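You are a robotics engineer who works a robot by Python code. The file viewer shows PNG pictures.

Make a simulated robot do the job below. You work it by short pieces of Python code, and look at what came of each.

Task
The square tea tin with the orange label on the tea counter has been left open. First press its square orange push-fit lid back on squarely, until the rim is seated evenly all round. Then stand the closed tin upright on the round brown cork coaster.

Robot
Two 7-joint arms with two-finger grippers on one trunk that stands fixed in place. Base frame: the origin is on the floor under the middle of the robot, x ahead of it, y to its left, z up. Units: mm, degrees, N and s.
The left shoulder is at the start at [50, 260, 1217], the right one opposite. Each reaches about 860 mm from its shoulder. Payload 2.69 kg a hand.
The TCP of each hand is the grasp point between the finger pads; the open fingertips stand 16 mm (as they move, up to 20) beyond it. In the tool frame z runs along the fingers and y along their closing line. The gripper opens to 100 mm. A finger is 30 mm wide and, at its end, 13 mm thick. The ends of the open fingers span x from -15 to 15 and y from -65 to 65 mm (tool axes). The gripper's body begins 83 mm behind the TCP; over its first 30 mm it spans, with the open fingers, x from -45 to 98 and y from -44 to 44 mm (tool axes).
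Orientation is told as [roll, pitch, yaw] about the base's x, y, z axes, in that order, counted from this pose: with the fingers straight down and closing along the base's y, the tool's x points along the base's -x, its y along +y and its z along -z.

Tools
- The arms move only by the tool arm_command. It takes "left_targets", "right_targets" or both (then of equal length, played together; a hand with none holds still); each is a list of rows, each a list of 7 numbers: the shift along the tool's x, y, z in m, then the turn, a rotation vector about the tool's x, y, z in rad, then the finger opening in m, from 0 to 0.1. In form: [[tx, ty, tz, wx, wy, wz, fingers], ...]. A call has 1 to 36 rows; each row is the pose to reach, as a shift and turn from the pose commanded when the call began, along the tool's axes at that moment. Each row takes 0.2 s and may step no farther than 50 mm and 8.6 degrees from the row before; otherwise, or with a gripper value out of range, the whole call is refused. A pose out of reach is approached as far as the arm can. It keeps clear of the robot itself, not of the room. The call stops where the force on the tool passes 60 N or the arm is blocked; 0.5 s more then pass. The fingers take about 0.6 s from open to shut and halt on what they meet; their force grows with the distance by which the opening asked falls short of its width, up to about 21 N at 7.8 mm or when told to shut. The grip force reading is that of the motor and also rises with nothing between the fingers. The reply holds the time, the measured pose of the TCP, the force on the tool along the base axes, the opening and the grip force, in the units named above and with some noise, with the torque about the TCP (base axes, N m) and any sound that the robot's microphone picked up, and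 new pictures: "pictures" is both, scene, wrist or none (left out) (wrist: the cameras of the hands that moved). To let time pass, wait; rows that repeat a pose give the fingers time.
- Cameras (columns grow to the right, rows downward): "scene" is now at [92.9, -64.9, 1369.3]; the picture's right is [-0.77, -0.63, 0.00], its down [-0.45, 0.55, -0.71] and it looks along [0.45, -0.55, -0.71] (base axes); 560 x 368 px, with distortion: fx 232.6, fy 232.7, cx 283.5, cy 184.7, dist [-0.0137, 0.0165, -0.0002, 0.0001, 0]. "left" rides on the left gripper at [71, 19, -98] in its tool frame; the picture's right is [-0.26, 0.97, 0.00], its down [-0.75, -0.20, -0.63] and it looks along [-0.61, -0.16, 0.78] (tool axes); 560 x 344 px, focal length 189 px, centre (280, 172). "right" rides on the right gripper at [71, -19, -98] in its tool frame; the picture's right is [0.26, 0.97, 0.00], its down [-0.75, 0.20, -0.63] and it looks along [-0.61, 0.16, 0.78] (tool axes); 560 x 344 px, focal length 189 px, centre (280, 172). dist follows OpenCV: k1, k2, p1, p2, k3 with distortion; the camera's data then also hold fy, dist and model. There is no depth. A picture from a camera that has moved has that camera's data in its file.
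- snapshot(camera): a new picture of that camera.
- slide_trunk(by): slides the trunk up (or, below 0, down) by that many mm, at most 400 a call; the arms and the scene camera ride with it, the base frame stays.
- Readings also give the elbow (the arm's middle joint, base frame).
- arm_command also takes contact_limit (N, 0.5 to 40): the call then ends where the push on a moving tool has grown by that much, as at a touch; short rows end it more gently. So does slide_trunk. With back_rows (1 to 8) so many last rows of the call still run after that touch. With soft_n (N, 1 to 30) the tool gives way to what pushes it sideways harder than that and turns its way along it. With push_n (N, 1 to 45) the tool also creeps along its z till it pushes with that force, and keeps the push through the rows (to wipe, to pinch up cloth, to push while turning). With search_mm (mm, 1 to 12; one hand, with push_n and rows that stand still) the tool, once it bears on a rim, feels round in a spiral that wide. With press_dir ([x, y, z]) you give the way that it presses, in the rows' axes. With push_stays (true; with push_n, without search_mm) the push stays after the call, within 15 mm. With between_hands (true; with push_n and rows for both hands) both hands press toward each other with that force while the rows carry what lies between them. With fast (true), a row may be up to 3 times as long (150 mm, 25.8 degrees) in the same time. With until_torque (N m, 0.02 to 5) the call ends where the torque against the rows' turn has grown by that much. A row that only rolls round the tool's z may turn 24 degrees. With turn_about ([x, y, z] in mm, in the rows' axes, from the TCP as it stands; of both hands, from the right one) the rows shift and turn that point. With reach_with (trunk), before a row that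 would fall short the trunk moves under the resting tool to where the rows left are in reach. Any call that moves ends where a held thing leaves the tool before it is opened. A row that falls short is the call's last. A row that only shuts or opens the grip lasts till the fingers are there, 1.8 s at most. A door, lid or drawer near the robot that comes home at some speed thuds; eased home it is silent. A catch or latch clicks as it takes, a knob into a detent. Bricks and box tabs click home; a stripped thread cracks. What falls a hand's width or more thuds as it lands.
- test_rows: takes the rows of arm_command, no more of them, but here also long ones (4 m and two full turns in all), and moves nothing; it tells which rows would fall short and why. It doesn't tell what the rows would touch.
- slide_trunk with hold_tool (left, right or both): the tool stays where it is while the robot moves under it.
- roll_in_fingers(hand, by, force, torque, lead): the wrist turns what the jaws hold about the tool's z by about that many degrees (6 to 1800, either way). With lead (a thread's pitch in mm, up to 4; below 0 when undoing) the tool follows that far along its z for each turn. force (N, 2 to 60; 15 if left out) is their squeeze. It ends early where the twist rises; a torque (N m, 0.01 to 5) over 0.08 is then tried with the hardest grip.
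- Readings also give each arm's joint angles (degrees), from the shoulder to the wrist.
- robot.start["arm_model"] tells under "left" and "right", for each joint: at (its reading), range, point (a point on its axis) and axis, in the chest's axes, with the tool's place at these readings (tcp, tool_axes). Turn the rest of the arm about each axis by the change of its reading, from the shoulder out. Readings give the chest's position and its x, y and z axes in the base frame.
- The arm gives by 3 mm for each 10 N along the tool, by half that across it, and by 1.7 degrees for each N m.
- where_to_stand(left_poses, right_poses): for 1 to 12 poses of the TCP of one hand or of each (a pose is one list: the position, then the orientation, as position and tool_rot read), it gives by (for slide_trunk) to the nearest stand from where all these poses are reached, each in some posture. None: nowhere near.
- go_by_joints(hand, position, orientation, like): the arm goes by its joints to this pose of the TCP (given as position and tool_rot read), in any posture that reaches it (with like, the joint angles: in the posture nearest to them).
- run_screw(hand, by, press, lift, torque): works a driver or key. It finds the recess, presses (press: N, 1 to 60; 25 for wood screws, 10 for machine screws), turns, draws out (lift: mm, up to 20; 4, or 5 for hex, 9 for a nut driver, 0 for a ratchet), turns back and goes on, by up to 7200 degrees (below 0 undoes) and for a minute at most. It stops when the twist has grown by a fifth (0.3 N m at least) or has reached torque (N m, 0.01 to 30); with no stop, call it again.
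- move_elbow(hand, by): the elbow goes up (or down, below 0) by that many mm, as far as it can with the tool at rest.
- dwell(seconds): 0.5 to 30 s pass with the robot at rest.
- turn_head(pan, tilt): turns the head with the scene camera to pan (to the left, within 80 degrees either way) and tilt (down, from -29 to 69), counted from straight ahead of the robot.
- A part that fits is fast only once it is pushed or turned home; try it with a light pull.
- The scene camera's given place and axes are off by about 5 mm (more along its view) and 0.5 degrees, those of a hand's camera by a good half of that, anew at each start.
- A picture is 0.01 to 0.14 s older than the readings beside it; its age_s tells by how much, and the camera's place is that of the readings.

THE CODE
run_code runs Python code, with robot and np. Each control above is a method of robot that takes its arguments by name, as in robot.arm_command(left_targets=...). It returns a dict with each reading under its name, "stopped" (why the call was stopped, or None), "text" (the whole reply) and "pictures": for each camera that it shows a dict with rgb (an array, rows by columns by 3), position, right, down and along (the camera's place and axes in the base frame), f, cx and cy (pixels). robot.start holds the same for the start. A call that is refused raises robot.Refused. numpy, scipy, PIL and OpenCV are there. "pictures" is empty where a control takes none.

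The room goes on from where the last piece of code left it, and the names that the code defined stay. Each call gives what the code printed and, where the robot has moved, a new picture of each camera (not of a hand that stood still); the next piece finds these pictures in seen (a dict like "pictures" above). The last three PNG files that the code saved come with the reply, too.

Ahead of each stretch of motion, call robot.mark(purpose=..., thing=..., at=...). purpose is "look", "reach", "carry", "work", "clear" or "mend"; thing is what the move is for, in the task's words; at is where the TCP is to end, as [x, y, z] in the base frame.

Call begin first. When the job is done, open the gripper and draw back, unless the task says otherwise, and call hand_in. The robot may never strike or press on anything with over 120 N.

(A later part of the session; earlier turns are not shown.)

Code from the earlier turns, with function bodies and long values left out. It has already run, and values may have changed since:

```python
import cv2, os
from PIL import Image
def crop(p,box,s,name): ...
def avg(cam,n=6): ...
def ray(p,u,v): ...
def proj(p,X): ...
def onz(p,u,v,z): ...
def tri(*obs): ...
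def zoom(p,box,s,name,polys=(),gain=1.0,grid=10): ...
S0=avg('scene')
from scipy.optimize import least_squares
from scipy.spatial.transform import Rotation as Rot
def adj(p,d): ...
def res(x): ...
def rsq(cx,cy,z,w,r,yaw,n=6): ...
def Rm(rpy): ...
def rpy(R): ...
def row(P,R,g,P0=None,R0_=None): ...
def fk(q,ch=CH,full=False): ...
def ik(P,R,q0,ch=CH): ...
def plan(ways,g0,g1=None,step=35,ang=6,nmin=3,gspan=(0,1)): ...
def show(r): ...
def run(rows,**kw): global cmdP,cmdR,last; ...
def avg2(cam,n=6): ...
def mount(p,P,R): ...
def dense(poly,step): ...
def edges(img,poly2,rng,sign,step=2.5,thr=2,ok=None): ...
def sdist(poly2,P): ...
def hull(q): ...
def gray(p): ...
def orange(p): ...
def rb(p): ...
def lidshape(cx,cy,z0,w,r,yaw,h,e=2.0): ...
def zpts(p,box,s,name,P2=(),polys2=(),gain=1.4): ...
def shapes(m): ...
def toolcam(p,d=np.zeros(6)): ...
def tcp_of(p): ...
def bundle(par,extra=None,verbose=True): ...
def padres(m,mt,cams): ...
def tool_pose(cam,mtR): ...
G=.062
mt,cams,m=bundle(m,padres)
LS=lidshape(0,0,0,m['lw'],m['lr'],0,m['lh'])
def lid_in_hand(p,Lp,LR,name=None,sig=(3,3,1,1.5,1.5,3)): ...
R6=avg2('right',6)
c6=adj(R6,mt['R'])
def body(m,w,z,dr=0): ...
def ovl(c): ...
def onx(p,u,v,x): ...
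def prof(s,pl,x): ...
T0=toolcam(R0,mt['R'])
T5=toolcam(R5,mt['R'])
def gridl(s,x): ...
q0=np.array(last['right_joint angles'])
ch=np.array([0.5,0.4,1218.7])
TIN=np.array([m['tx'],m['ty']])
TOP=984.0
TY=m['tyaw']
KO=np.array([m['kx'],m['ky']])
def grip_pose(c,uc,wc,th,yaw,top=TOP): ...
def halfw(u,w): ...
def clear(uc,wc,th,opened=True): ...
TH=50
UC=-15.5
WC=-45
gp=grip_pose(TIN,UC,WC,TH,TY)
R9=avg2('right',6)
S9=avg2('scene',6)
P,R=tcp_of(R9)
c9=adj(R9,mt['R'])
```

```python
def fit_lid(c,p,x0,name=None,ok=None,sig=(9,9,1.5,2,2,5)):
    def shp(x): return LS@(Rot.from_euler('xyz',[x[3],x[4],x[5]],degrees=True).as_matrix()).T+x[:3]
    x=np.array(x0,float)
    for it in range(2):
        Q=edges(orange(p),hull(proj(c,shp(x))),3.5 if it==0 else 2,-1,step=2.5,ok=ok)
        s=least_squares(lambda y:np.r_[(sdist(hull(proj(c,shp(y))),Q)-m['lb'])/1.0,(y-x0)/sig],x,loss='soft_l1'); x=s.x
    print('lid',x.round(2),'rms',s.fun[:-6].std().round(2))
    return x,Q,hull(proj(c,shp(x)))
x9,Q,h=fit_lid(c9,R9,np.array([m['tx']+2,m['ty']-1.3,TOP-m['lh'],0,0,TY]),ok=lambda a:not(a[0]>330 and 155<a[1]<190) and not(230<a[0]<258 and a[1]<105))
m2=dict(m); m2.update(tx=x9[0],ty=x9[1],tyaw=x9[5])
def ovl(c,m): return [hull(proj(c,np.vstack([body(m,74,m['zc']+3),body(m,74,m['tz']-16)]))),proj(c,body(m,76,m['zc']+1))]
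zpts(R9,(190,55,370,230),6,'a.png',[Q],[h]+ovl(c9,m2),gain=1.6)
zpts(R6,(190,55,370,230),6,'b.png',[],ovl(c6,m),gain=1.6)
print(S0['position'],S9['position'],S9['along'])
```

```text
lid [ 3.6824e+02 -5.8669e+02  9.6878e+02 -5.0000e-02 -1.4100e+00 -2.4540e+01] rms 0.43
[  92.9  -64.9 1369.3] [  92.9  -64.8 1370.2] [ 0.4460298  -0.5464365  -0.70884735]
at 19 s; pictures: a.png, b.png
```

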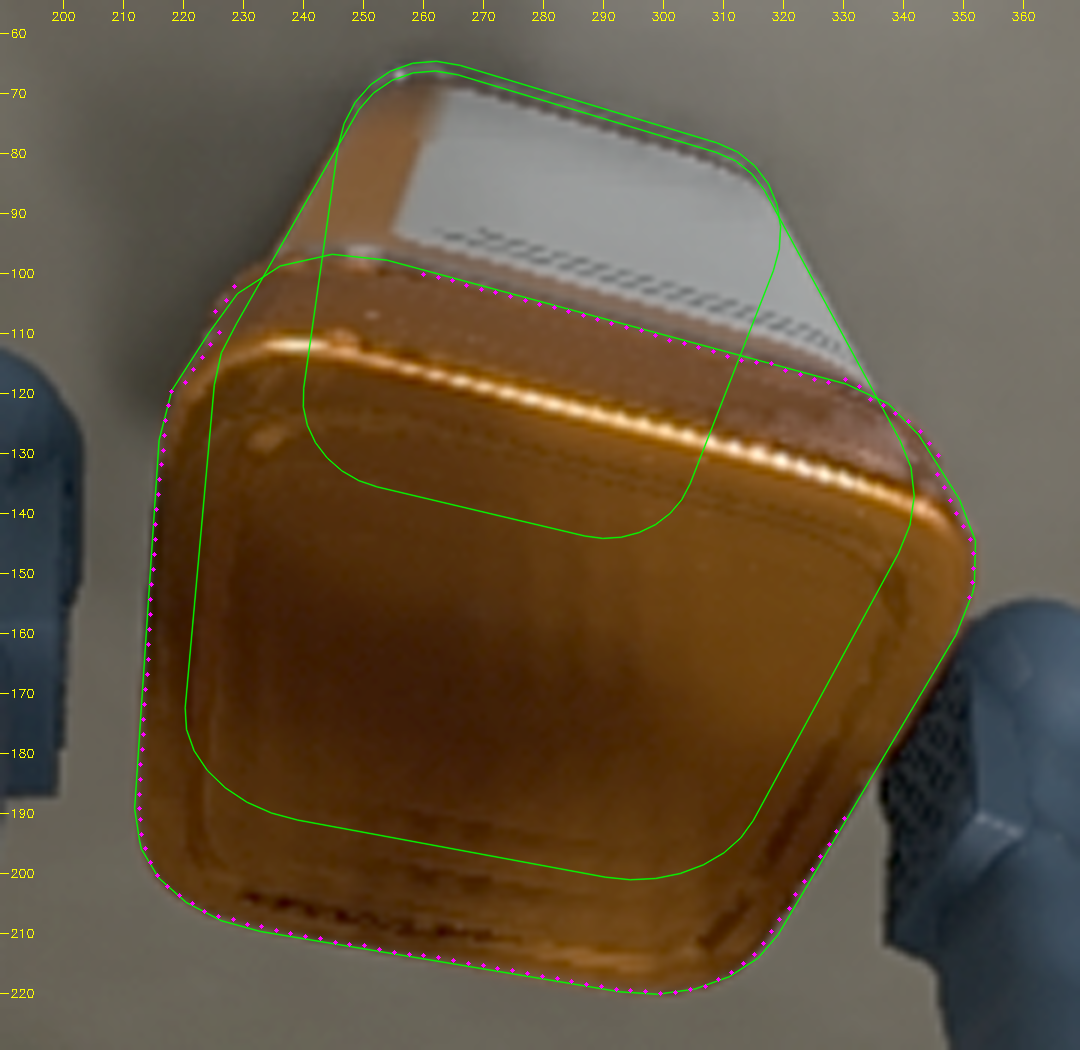

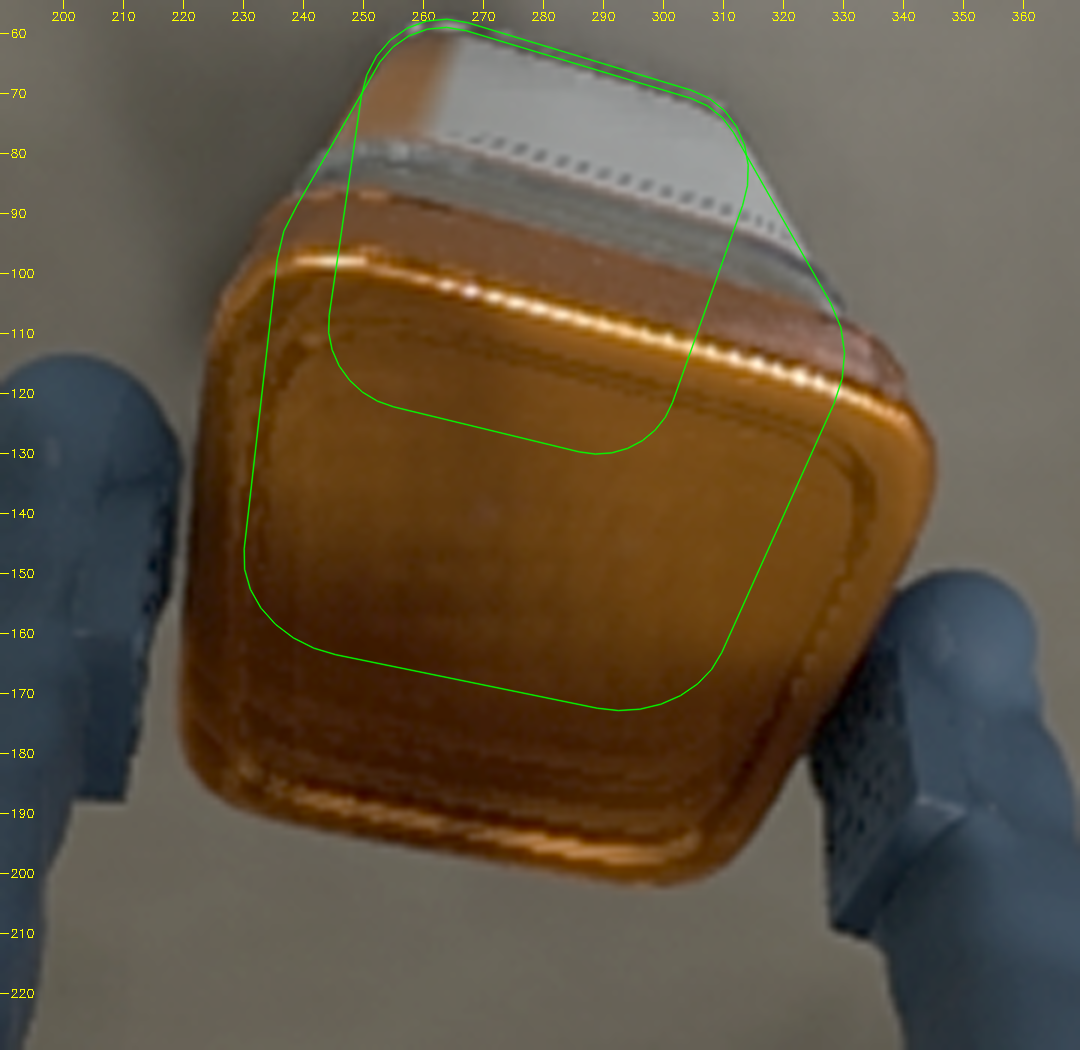

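```python
TIN=np.array([368.5,-586.7]); TY=-24.5; TOP=984.3
cmdP=tcp_of(R9)[0]; cmdR=Rm([-0.2,-0.1,-24.4])
ways=[grip_pose(TIN,*a,TY,TOP) for a in((-20,7,20),(-35,-10,40),(-34.6,-28.9,50))]
rows=plan(ways,.1,step=12,ang=5.5)
f=np.array([np.cos(np.radians(TY)),np.sin(np.radians(TY)),0])
for x in rows:
    x=np.array(x); P=cmdP+cmdR@x[:3]*1000; R=cmdR@Rot.from_rotvec(x[3:6]).as_matrix(); C_=P-22*R[:,2]-np.r_[TIN,TOP]; th=-rpy(R)[1]
    xs=np.arange(-10,10.1,2); t=np.radians(th)
    print(round(C_@f,1),round(C_[2],1),round(th,1),'shank',round(clear(C_@f,C_[2],th),1),'pad',round((41.6-halfw(C_@f-xs*np.cos(t),C_[2]-xs*np.sin(t))).min(),1))
gp=grip_pose(TIN,UC,WC,TH,TY,TOP)
print(robot.test_rows(right_targets=rows+[row(*gp,.1)])['text'])
r=run(rows)
R10=avg2('right',6); S10=avg2('scene',6); P,R=tcp_of(R10); print(P.round(1),rpy(R).round(2))
c10=adj(R10,mt['R']); m2.update(tx=TIN[0],ty=TIN[1],tyaw=TY)
zpts(R10,(130,40,430,320),4,'a.png',[],[hull(proj(c10,lidshape(*TIN,TOP-m['lh'],m['lw'],m['lr'],TY,m['lh'])))]+ovl(c10,m2),gain=1.6)
```

```text
-4.6 11.9 2.6 shank 22.0 pad 41.6
-7.2 11.6 5.4 shank 22.0 pad 41.6
-10.3 10.9 8.8 shank 22.0 pad 41.6
-13.9 9.7 12.8 shank 22.0 pad 41.6
-17.8 8.1 17.4 shank 22.0 pad 41.6
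-22.1 5.8 22.4 shank 22.0 pad 41.6
-26.8 2.4 27.7 shank 22.0 pad 6.5
-31.0 -2.0 32.7 shank 13.0 pad 4.8
-33.9 -6.8 37.3 shank 10.2 pad 3.6
-35.3 -11.8 41.3 shank 9.5 pad 4.2
-35.6 -17.6 44.7 shank 9.9 pad 4.4
-35.2 -23.4 47.5 shank 10.0 pad 4.4
-34.6 -28.9 50.0 shank 10.2 pad 5.9
every row is in reach
{'stopped': None, 'time_s': 22.1, 'right_position': [351.1, -581.9, 941.1], 'right_tool_rot': [-0.3, -50.0, -24.3], 'right_contact_force': [-0.9, 0.5, 0.1], 'right_wrist_torque': [0.02, 0.0, 0.03], 'right_gripper_width': 99.9, 'right_finger_force': 0.0, 'right_joint angles': [85.3, 114.5, -117.2, 125.1, -165.1, 35.0, -100.7], 'right_elbow': [-71.5, -568.6, 1224.5], "right joints allow a turn about the tool's z of": [330.0, -70.0], 'chest position': [-0.6, -0.0, 1220.8]}
cmd [ 352.4 -579.3  941.3] [ -0.  -50.  -24.5]
[ 351.2 -579.4  940.5] [ -0.34 -50.13 -24.33]
at 22 s; pictures: scene, right, a.png
```

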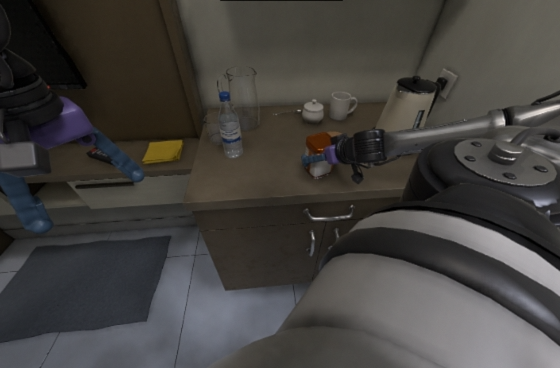

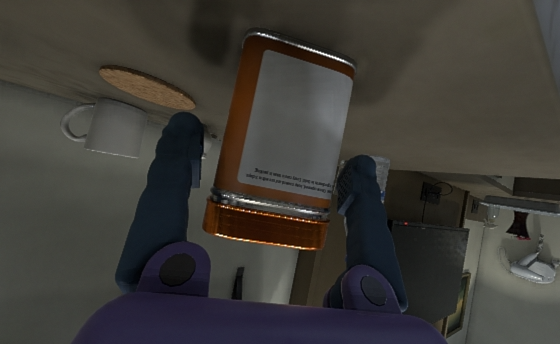

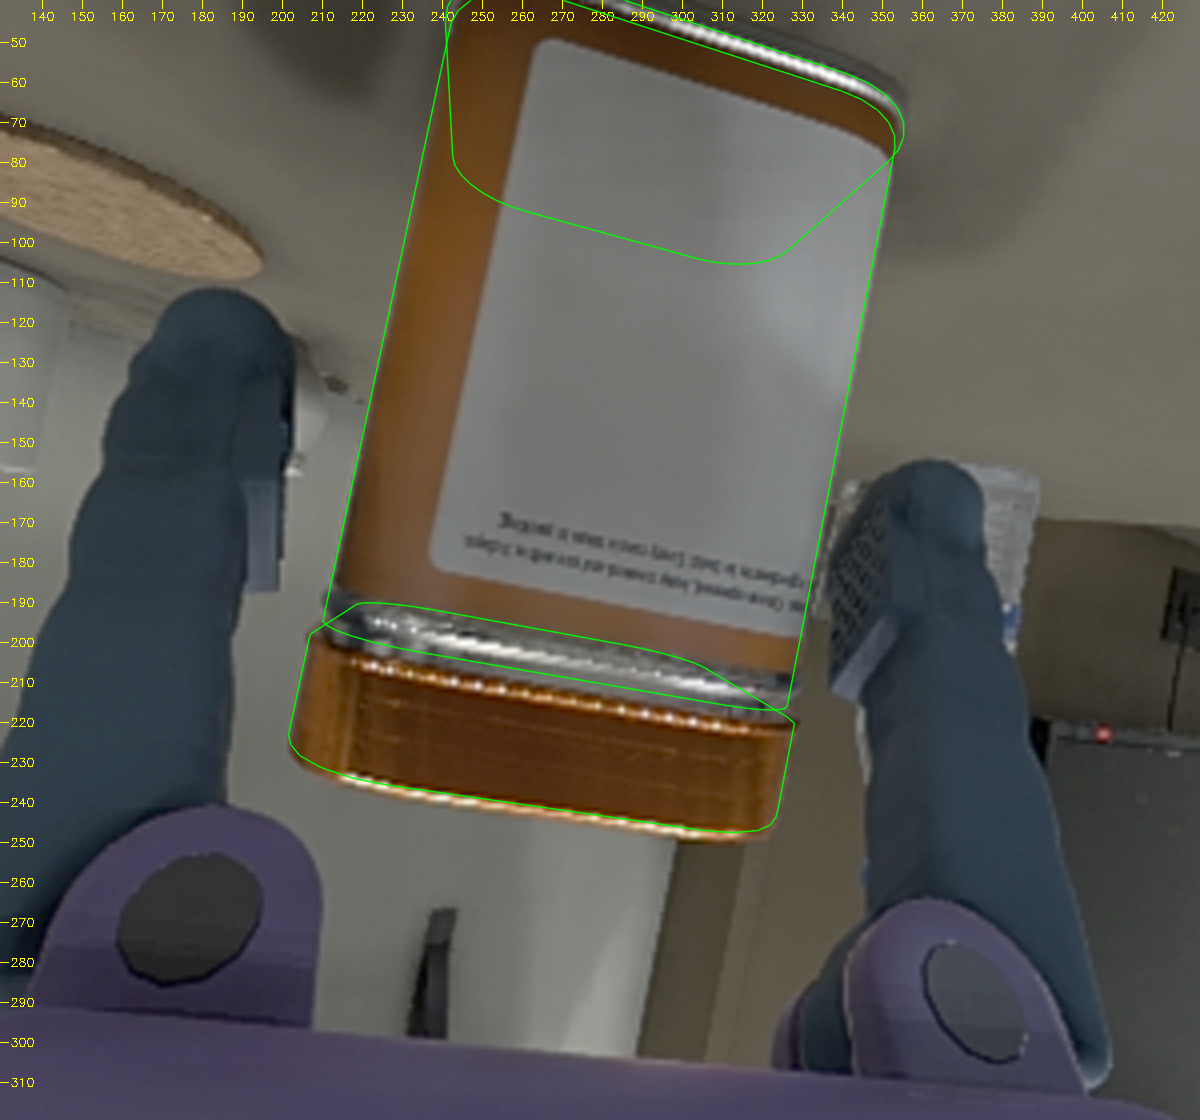

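```python
rows=plan([(gp[0]+[0.4,0.3,0],gp[1])],.1,step=9)
rows+=[rows[-1][:6]+[g] for g in(.085,.066)]
print(robot.test_rows(right_targets=rows)['text'])
r=run(rows)
R11=avg2('right',6); S11=avg2('scene',6); P,R=tcp_of(R11); print(P.round(1),rpy(R).round(2))
c11=adj(R11,mt['R'])
zpts(R11,(130,20,430,320),4,'a.png',[],[hull(proj(c11,lidshape(*TIN,TOP-m['lh'],m['lw'],m['lr'],TY,m['lh'])))]+ovl(c11,m2),gain=1.6)
zoom(S11,(285,105,385,195),10,'c.png',gain=1.6)
```

```text
every row is in reach
{'stopped': None, 'time_s': 24.4, 'right_position': [368.9, -589.5, 926.0], 'right_tool_rot': [-0.1, -50.2, -24.5], 'right_contact_force': [0.6, -0.7, 3.9], 'right_mean force': [0.32, -0.86, 3.38], 'right_wrist_torque': [0.07, 0.02, 0.03], 'right_gripper_width': 85.5, 'right_finger_force': 20.5, 'right_joint angles': [94.6, 111.9, -125.4, 120.6, -164.6, 34.8, -102.8], 'right_elbow': [-55.0, -569.7, 1199.6], "right joints allow a turn about the tool's z of": [330.0, -70.0], 'chest position': [-0.8, 0.4, 1220.8]}
cmd [ 370.1 -587.   925.2] [ -0.  -50.  -24.5]
[ 369.7 -587.8  927.8] [ -0.22 -50.21 -24.37]
at 24 s; pictures: scene, right, a.png, c.png
```

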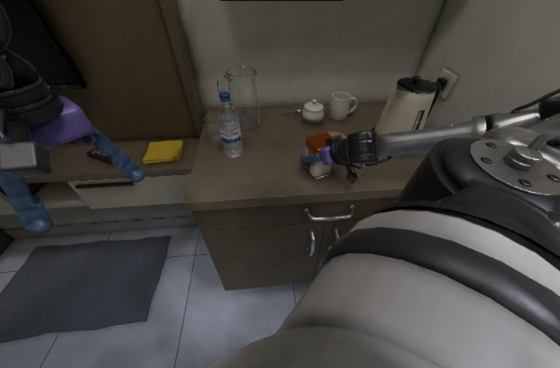

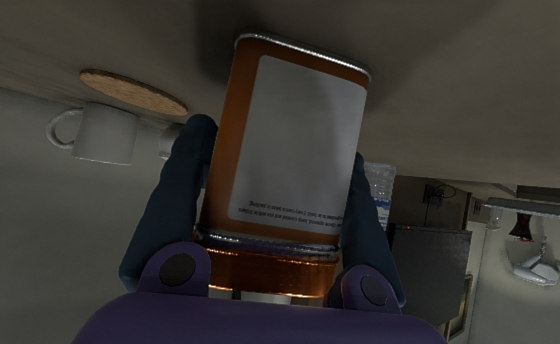

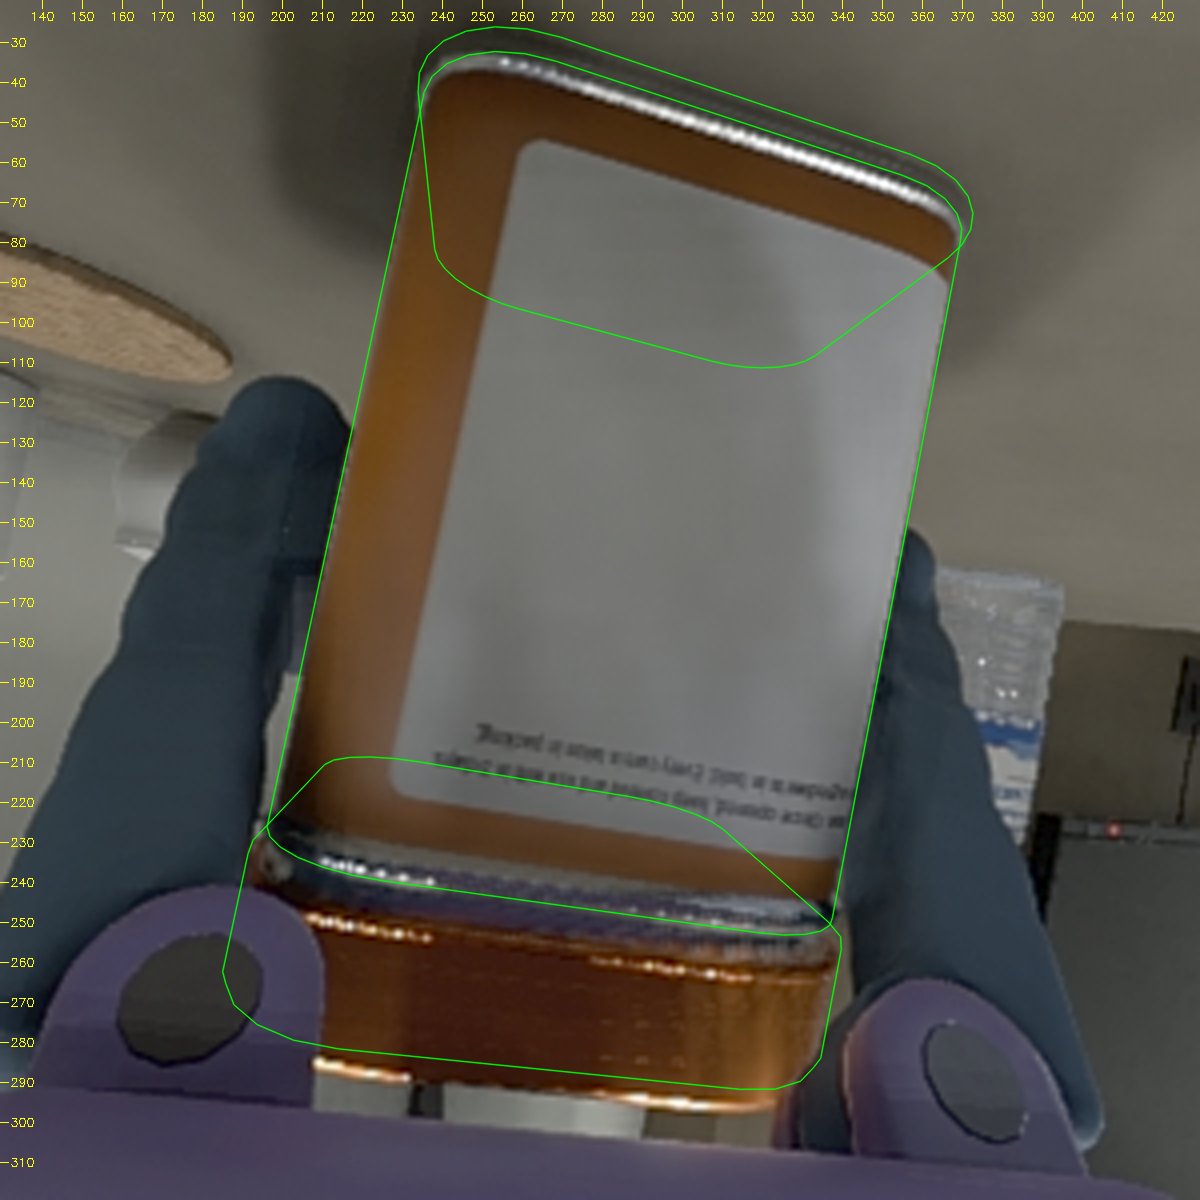

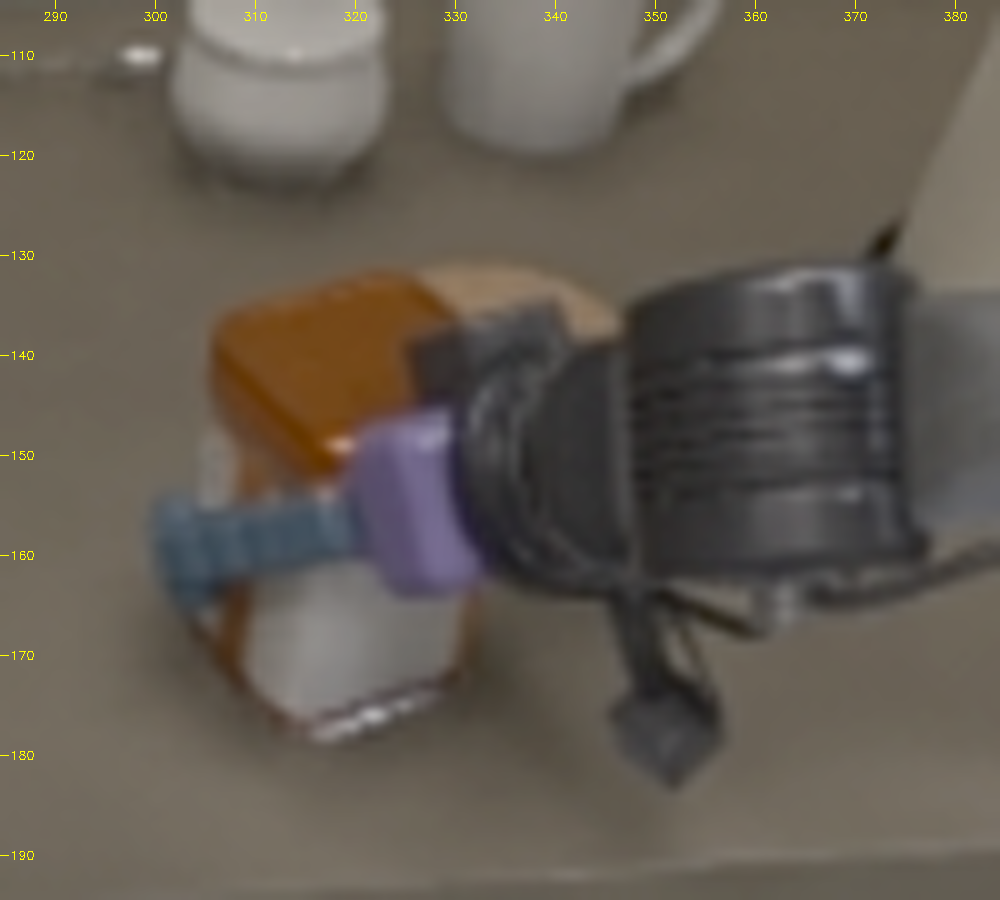

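```python
G=.066; Y2=-45
end=grip_pose(KO,UC,WC,TH,Y2,TOP+4)
ways=[(cmdP+[1,-5,24],Rm([0,-TH,-26])),(0.5*(cmdP+end[0])+[0,0,33],Rm([0,-TH,-36])),(end[0]+[-2,8,25],Rm([0,-TH,-44.5])),(end[0]+[0,0,15],end[1])]
rows=plan(ways,G,step=19)
print(len(rows),end[0].round(1),robot.test_rows(right_targets=rows+[row(end[0]-[0,0,4],end[1],G),row(end[0]-80*end[1][:,2],end[1],.1)])['text'])
robot.mark(purpose='carry',thing='closed tea tin',at=[round(float(v)) for v in end[0]])
r=run(rows)
R12=avg2('right',6); S12=avg2('scene',6); P,R=tcp_of(R12); print(P.round(1),rpy(R).round(2))
c12=adj(R12,mt['R'])
zpts(R12,(130,0,430,320),3,'a.png',[],[proj(c12,shapes(m)['co'])],gain=1.6)
zoom(S12,(285,75,385,175),10,'c.png',gain=1.6)
```

```text
16 [ 416.  -778.2  929.2] every row is in reach
{'stopped': None, 'time_s': 28.1, 'right_position': [414.9, -779.3, 945.0], 'right_tool_rot': [-0.2, -50.0, -44.8], 'right_contact_force': [0.9, 0.0, -4.0], 'right_wrist_torque': [-0.01, 0.02, 0.03], 'right_gripper_width': 85.5, 'right_finger_force': 20.8, 'right_joint angles': [87.6, 97.7, -112.4, 86.3, -141.1, 31.5, -108.8], 'right_elbow': [25.9, -587.6, 1211.1], "right joints allow a turn about the tool's z of": [300.0, -60.0], 'chest position': [0.3, -0.7, 1216.7]}
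['heard: pop']
cmd [ 416.  -778.2  944.2] [  0. -50. -45.]
[ 415.9 -779.6  944. ] [ -0.26 -50.03 -44.67]
at 28 s; pictures: scene, right, a.png, c.png
```

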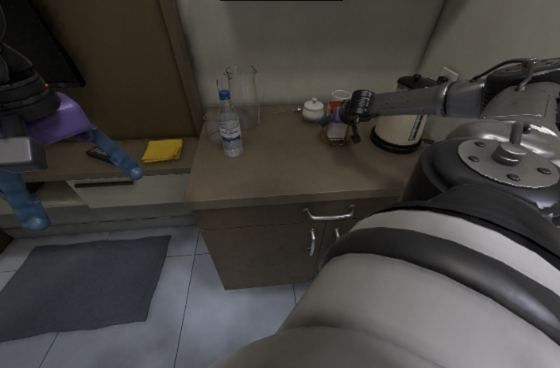

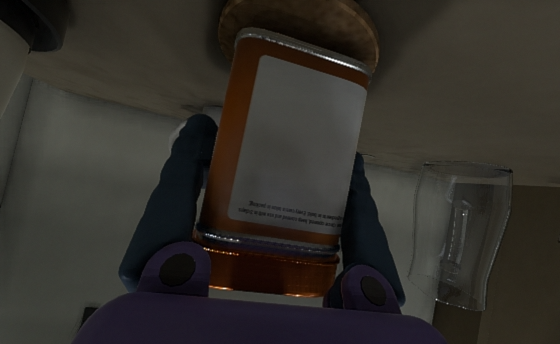

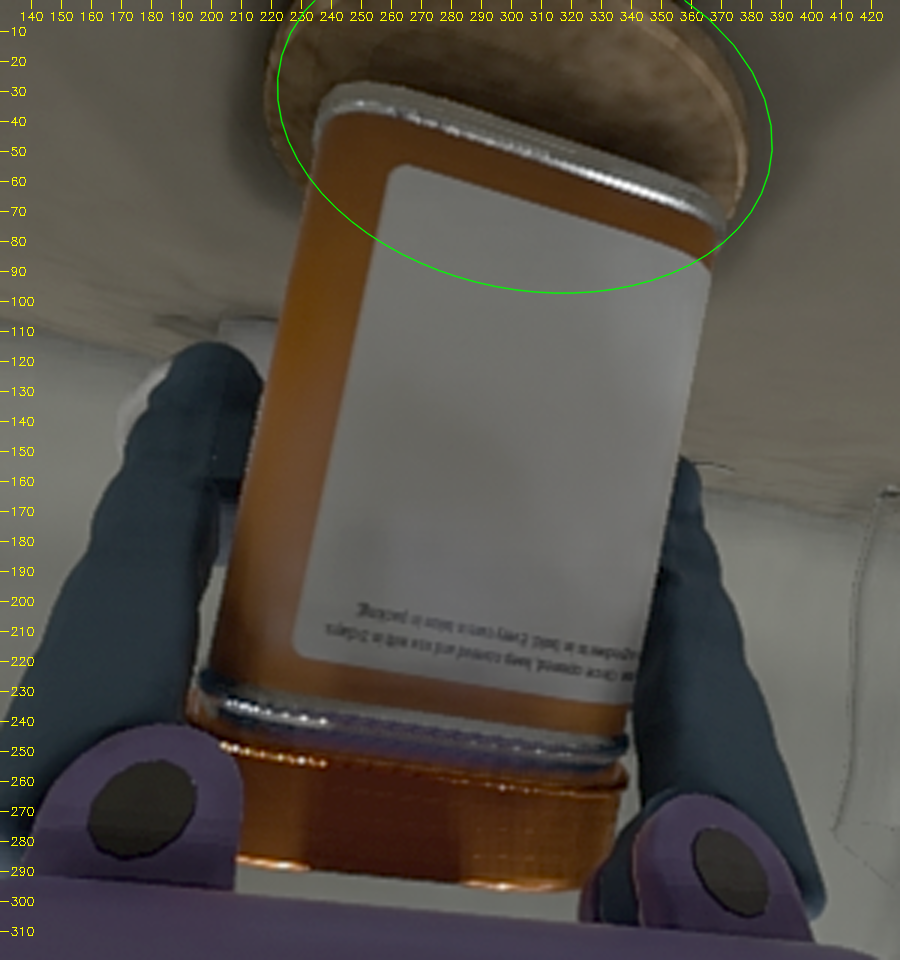

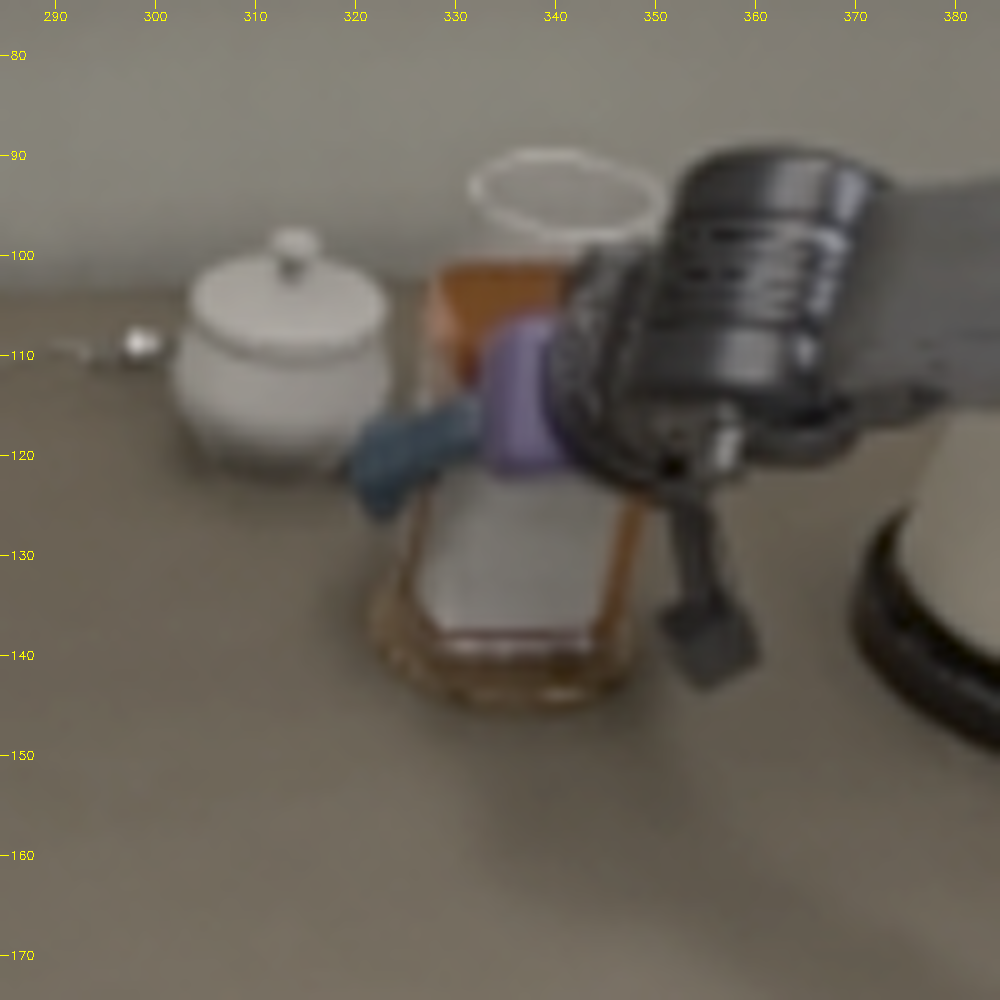

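```python
print(last['text'])
zoom(R11,(175,205,365,310),6,'t1.png',gain=1.9); zoom(R12,(175,205,365,310),6,'t2.png',gain=1.9)
Image.fromarray(np.vstack([np.array(Image.open('t1.png')),np.array(Image.open('t2.png'))])).save('a.png')
zoom(R10,(185,170,345,260),7,'b.png',gain=1.9)
zoom(R11,(215,15,385,100),6,'t1.png',gain=1.9); zoom(R12,(215,15,385,100),6,'t2.png',gain=1.9)
Image.fromarray(np.vstack([np.array(Image.open('t1.png')),np.array(Image.open('t2.png'))])).save('c.png')
os.remove('t1.png');os.remove('t2.png')
```

```text
time_s: 28.1
left_position: [439.7, -67.1, 1135.0]
left_tool_rot: [0.0, 0.0, 0.0]
left_contact_force: [0.4, 0.5, -0.1]
left_wrist_torque: [0.01, 0.01, 0.01]
left_gripper_width: 99.9
left_finger_force: 0.0
left_joint angles: [99.9, 0.0, -80.6, 80.0, -81.7, 100.9, -98.4]
left_elbow: [375.9, 239.0, 1276.3]
right_position: [414.9, -779.3, 945.0]
right_tool_rot: [-0.2, -50.0, -44.8]
right_contact_force: [0.9, 0.0, -4.0]
right_wrist_torque: [-0.01, 0.02, 0.03]
right_gripper_width: 85.5
right_finger_force: 20.8
right_joint angles: [87.6, 97.7, -112.4, 86.3, -141.1, 31.5, -108.8]
right_elbow: [25.9, -587.6, 1211.1]
right joints allow a turn about the tool's z of: [300.0, -60.0]
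trunk travel left (down, up): [-275.0, 47.0]
chest position: [0.3, -0.7, 1216.7]
chest axes: [[1.0, 0.0, -0.0004], [0.0, 1.0, 0.0005], [0.0004, -0.0005, 1.0]]
head pan, tilt: [-50.8, 45.1]
heard: pop
at 28 s; pictures: a.png, b.png, c.png
```

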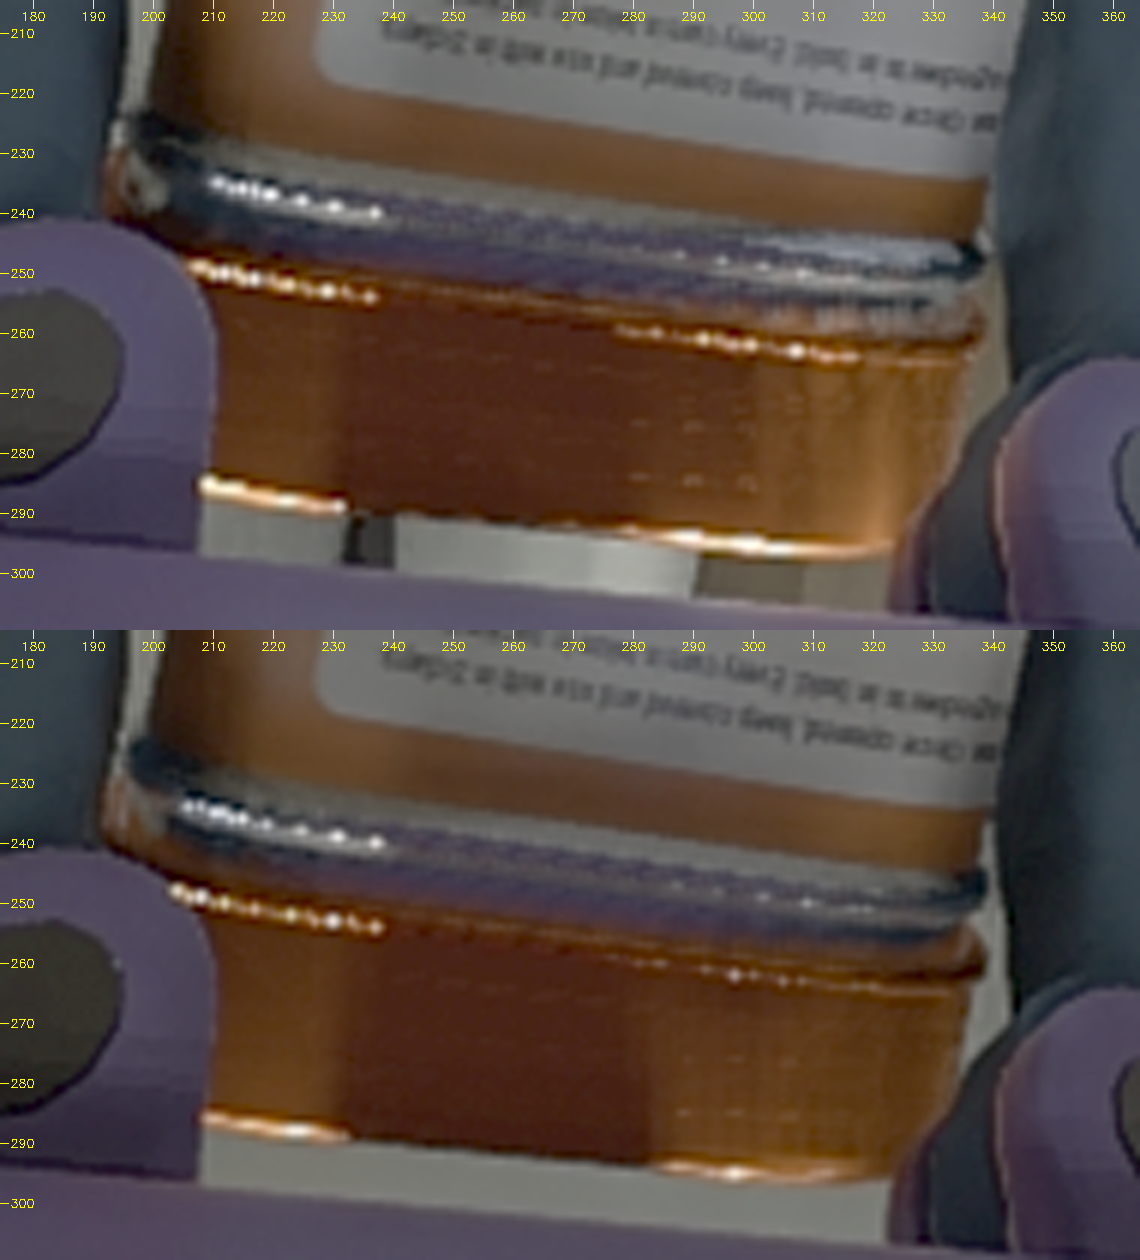

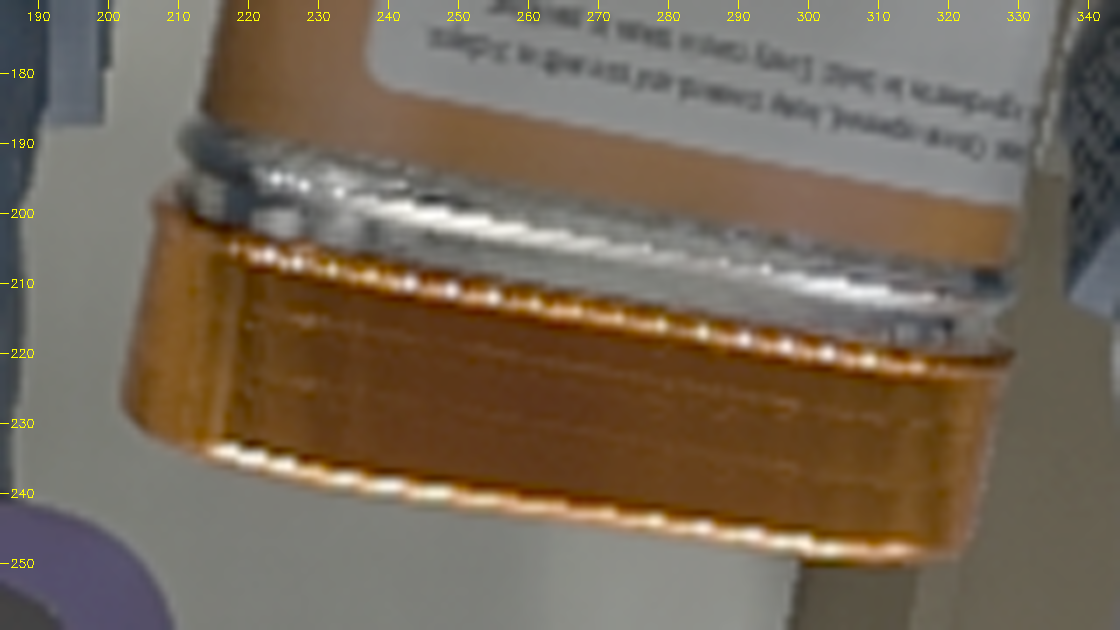

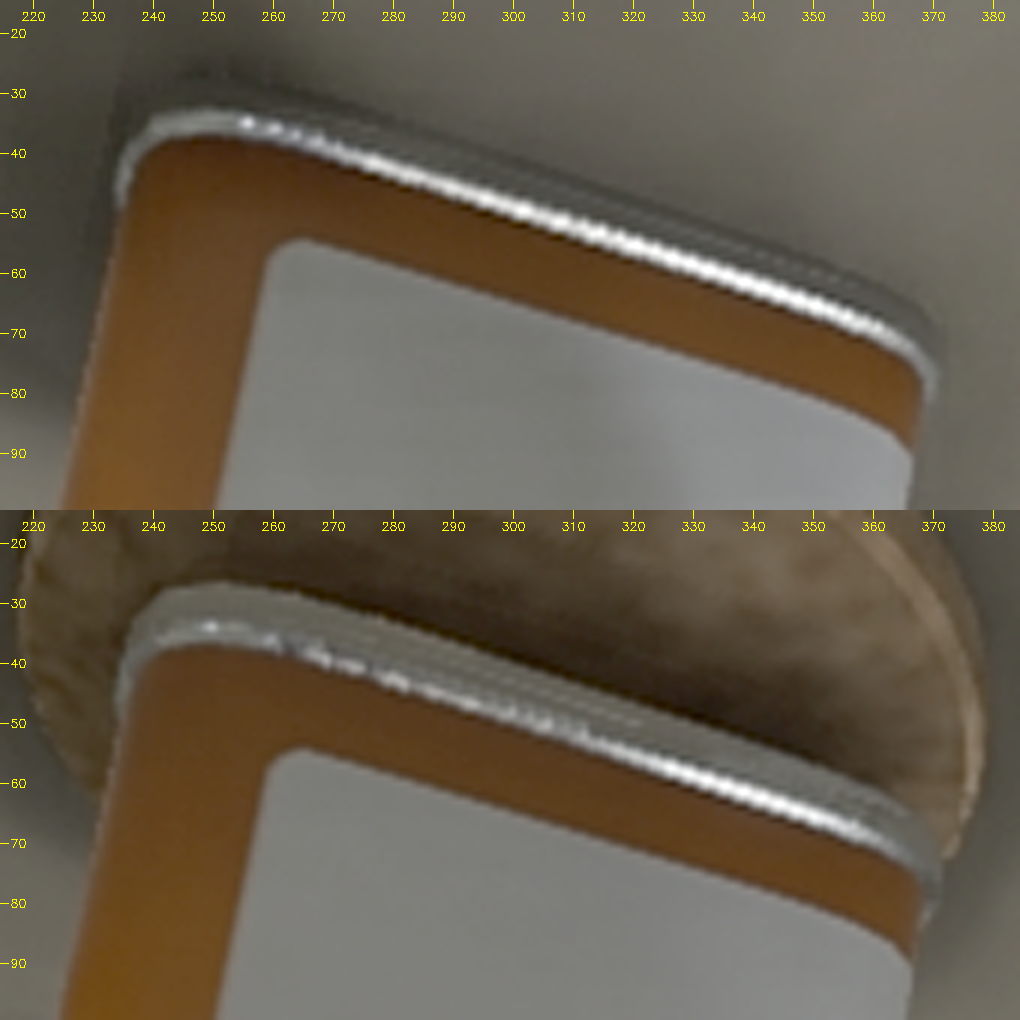

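```python
SP=np.array([330.,-692.]); 
sp=grip_pose(SP,UC,WC,TH,Y2,TOP)
rows=plan([(0.5*(cmdP+sp[0])+[0,0,9],sp[1]),(sp[0]+[0,0,7],sp[1])],G,step=19)
g2=grip_pose(SP,-19,-60,TH,Y2,TOP); e2=grip_pose(KO,-19,-60,TH,Y2,TOP+4)
print(len(rows),sp[0].round(1),robot.test_rows(right_targets=rows+[row(*sp,G),row(sp[0]-40*sp[1][:,2],sp[1],.1),row([*SP,1020],Rm([0,0,Y2]),.03),row([*SP,990],Rm([0,0,Y2]),.03),row(g2[0]-30*g2[1][:,2],g2[1],.1),row(*g2,.1),row(e2[0]+[0,0,20],e2[1],G),row(*e2,G)])['text'])
robot.mark(purpose='mend',thing='square tea tin',at=[round(float(v)) for v in sp[0]])
r=run(rows)
Pb=cmdP.copy(); Rb=cmdR.copy()
r=run([row(Pb-[0,0,d],Rb,G) for d in(2.5,5,7.5,10,12)],contact_limit=4)
R13=avg2('right',6); S13=avg2('scene',6); P,R=tcp_of(R13); print(P.round(1),rpy(R).round(2))
zoom(R13,(130,0,430,320),3,'a.png',gain=1.6)
zoom(S13,(300,95,400,195),10,'c.png',gain=1.6)
```

```text
9 [ 331.  -693.   925.2] every row is in reach
{'stopped': None, 'time_s': 30.3, 'right_position': [331.1, -696.0, 932.5], 'right_tool_rot': [0.0, -50.1, -44.9], 'right_contact_force': [-0.2, 0.9, -4.4], 'right_wrist_torque': [0.02, 0.02, -0.02], 'right_gripper_width': 85.5, 'right_finger_force': 20.7, 'right_joint angles': [89.1, 114.2, -116.8, 112.6, -158.7, 40.6, -96.5], 'right_elbow': [-65.5, -567.8, 1202.9], "right joints allow a turn about the tool's z of": [320.0, -90.0], 'chest position': [0.5, -0.6, 1212.0]}
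cmd [ 331.  -693.   932.2] [  0. -50. -45.]
{'stopped': "stopped in row 5 (right hand): the force on the tool changed by as much as was asked; the commanded pose now lies on the row's line, as far along as the tool got", 'time_s': 31.8, 'right_position': [331.5, -696.8, 926.1], 'right_tool_rot': [0.0, -50.1, -44.9], 'right_contact_force': [0.2, 0.1, -1.6], 'right_wrist_torque': [-0.02, -0.02, -0.04], 'right_gripper_width': 85.5, 'right_finger_force': 20.3, 'right_joint angles': [89.2, 113.5, -117.9, 111.9, -159.8, 40.2, -95.2], 'right_elbow': [-68.4, -569.5, 1202.8], "right joints allow a turn about the tool's z of": [320.0, -90.0], 'chest position': [0.4, -0.4, 1212.0]}
["stopped in row 5 (right hand): the force on the tool changed by as much as was asked; the commanded pose now lies on the row's line, as far along as the tool got"]
cmd [ 331.5 -696.8  926.1] [  0.  -50.1 -44.9]
[ 330.9 -695.1  927.2] [ -0.17 -50.12 -44.84]
at 32 s; pictures: scene, right, a.png, c.png
```

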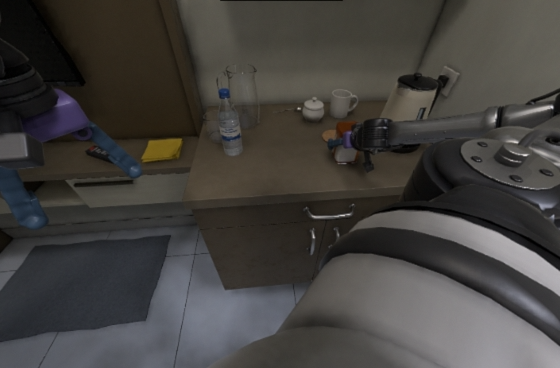

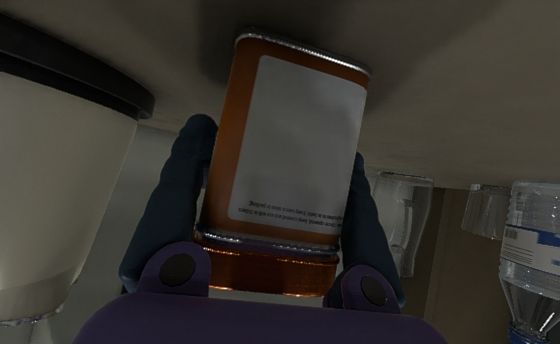

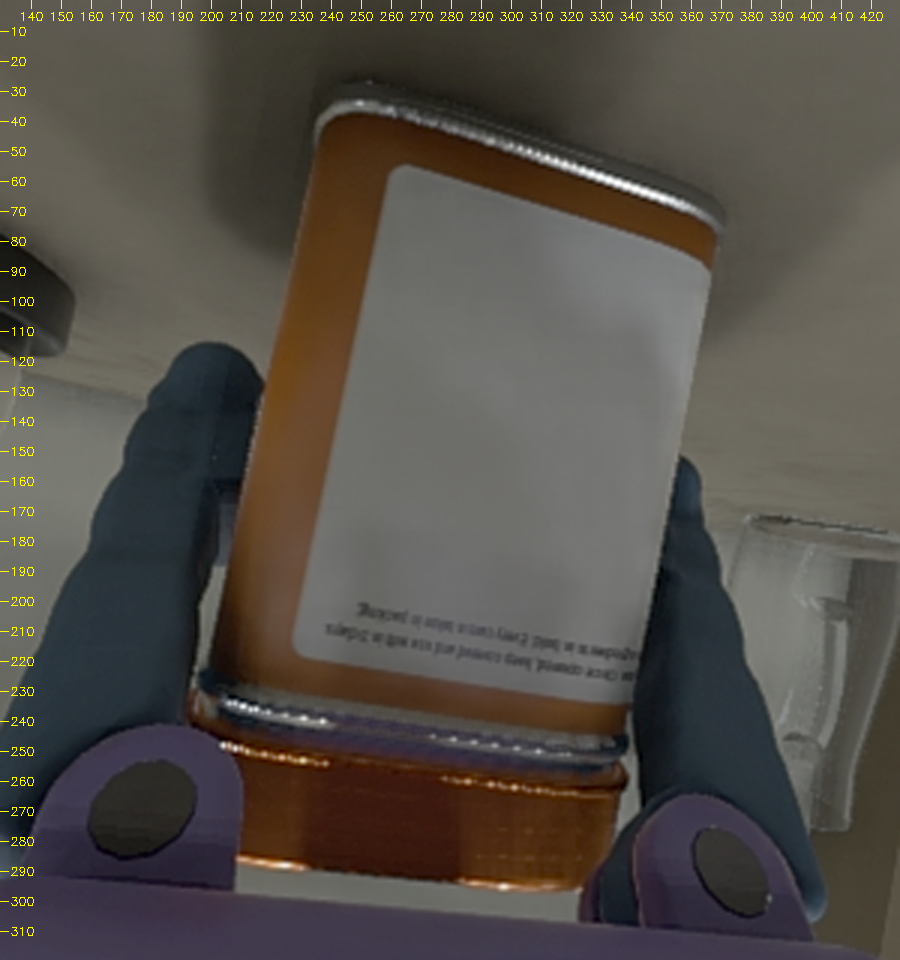

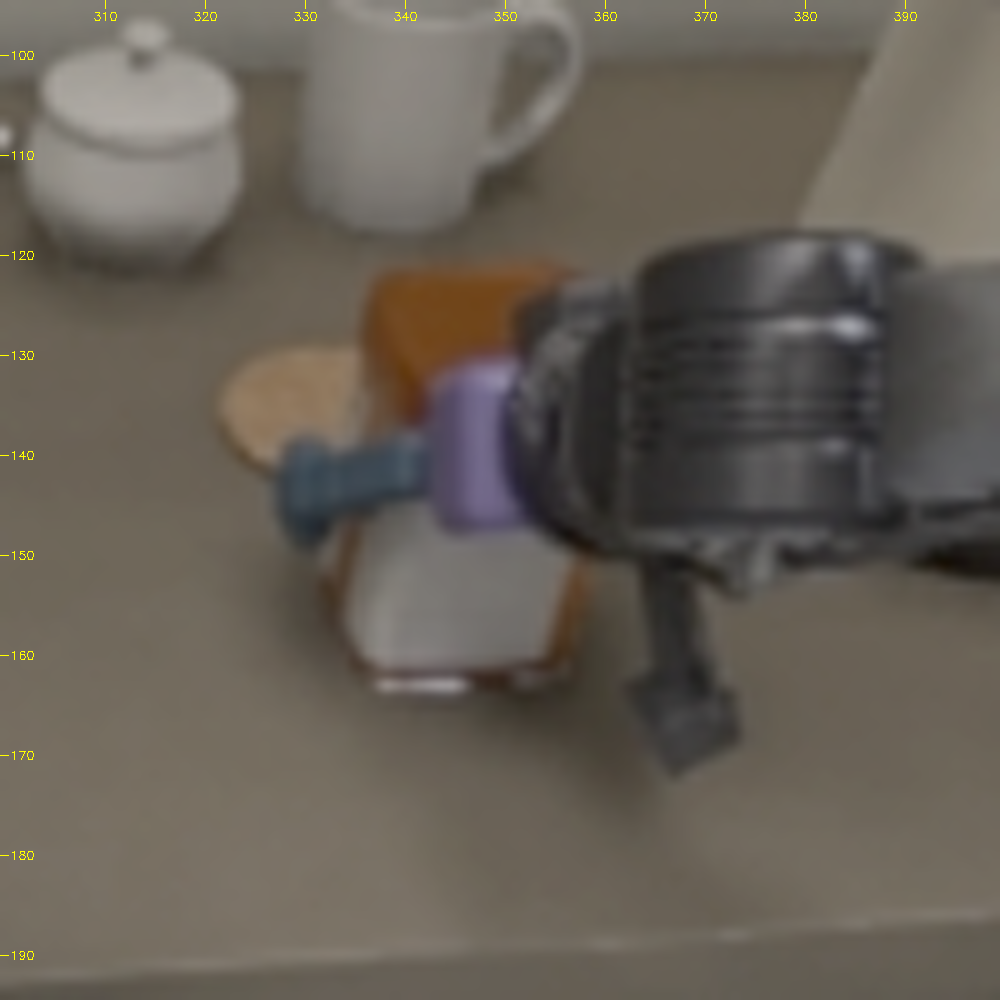

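```python
cmdP=np.array([330.9,-695.1,926.3]); cmdR=Rm([0,-50,-45])
SP=np.array([330.0,-694.2])
ways=[grip_pose(SP,*a,Y2,TOP) for a in((-50,-32,50),(-62,12,38),(-35,58,16),(0,54,0))]
rows=plan(ways,.1,step=17,ang=6)
f=np.array([np.cos(np.radians(Y2)),np.sin(np.radians(Y2)),0]); tipw=[]
for x in rows:
    x=np.array(x); P=cmdP+cmdR@x[:3]*1000; R=cmdR@Rot.from_rotvec(x[3:6]).as_matrix(); C_=P-22*R[:,2]-np.r_[SP,TOP]; th=-rpy(R)[1]
    xs=np.arange(-10,10.1,2); t=np.radians(th); tipw.append((P+20*R[:,2]+15*R[:,0])[2]-TOP)
    print(round(C_@f,1),round(C_[2],1),round(th,1),'shank',round(clear(C_@f,C_[2],th),1),'pad',round((41.6-halfw(C_@f-xs*np.cos(t),C_[2]-xs*np.sin(t))).min(),1),'tip',round(tipw[-1],1))
k0=[i for i,w in enumerate(tipw) if w>10][0]
for j,i in enumerate(range(k0,len(rows))): rows[i][6]=float(.1-(.1-.03)*(j+1)/(len(rows)-k0))
rows=[[0,0,0,0,0,0,.1]]+rows
print([round(x[6],3) for x in rows],robot.test_rows(right_targets=rows)['text'])
robot.mark(purpose='mend',thing='square orange lid',at=[330,-694,1004])
r=run(rows)
R14=avg2('right',6); S14=avg2('scene',6); P,R=tcp_of(R14); print(P.round(1),rpy(R).round(2))
c14=adj(R14,mt['R'])
zpts(R14,(180,40,380,240),5,'a.png',[],[hull(proj(c14,lidshape(*SP,TOP-m['lh'],m['lw'],m['lr'],Y2,m['lh'])))],gain=1.6)
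zoom(S14,(310,85,390,175),10,'c.png',gain=1.6)
```

```text
-25.2 -42.8 50.0 shank 7.9 pad 4.6 tip -81.3
-34.8 -40.3 50.0 shank 11.8 pad 6.0 tip -78.8
-44.0 -36.2 50.0 shank 22.0 pad 41.6 tip -74.7
-51.5 -30.4 49.9 shank 22.0 pad 41.6 tip -68.9
-57.7 -17.8 47.2 shank 22.0 pad 41.6 tip -57.3
-61.7 0.4 41.9 shank 22.0 pad 41.6 tip -40.9
-61.3 16.8 36.3 shank 22.0 pad 41.6 tip -25.9
-56.1 33.3 30.5 shank 22.0 pad 41.6 tip -10.5
-48.2 47.8 24.5 shank 22.0 pad 41.6 tip 3.4
-39.5 56.5 18.8 shank 22.0 pad 41.6 tip 11.9
-31.4 58.2 13.9 shank 22.0 pad 41.6 tip 13.8
-23.1 58.2 9.6 shank 22.0 pad 41.6 tip 14.3
-14.9 57.6 6.0 shank 22.0 pad 41.6 tip 14.2
-7.3 56.1 2.9 shank 22.0 pad 41.6 tip 13.4
0.0 54.0 -0.0 shank 22.0 pad 41.6 tip 12.0
[0.1, 0.1, 0.1, 0.1, 0.1, 0.1, 0.1, 0.1, 0.1, 0.1, 0.088, 0.077, 0.065, 0.053, 0.042, 0.03] every row is in reach
{'stopped': None, 'time_s': 35.7, 'right_position': [329.2, -693.5, 1015.8], 'right_tool_rot': [-0.1, 0.2, -45.2], 'right_contact_force': [0.6, 0.5, 0.2], 'right_wrist_torque': [0.02, 0.01, -0.01], 'right_gripper_width': 29.6, 'right_finger_force': 0.1, 'right_joint angles': [72.1, 97.9, -73.2, 82.0, -87.4, 89.6, -150.3], 'right_elbow': [27.3, -589.4, 1223.4], "right joints allow a turn about the tool's z of": [320.0, -20.0], 'chest position': [-0.2, -0.5, 1209.5]}
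['heard: snap']
cmd [ 330.  -694.2 1016.3] [  0.   0. -45.]
[ 329.1 -691.7 1015.1] [ -0.09   0.19 -45.2 ]
at 36 s; pictures: scene, right, a.png, c.png
```

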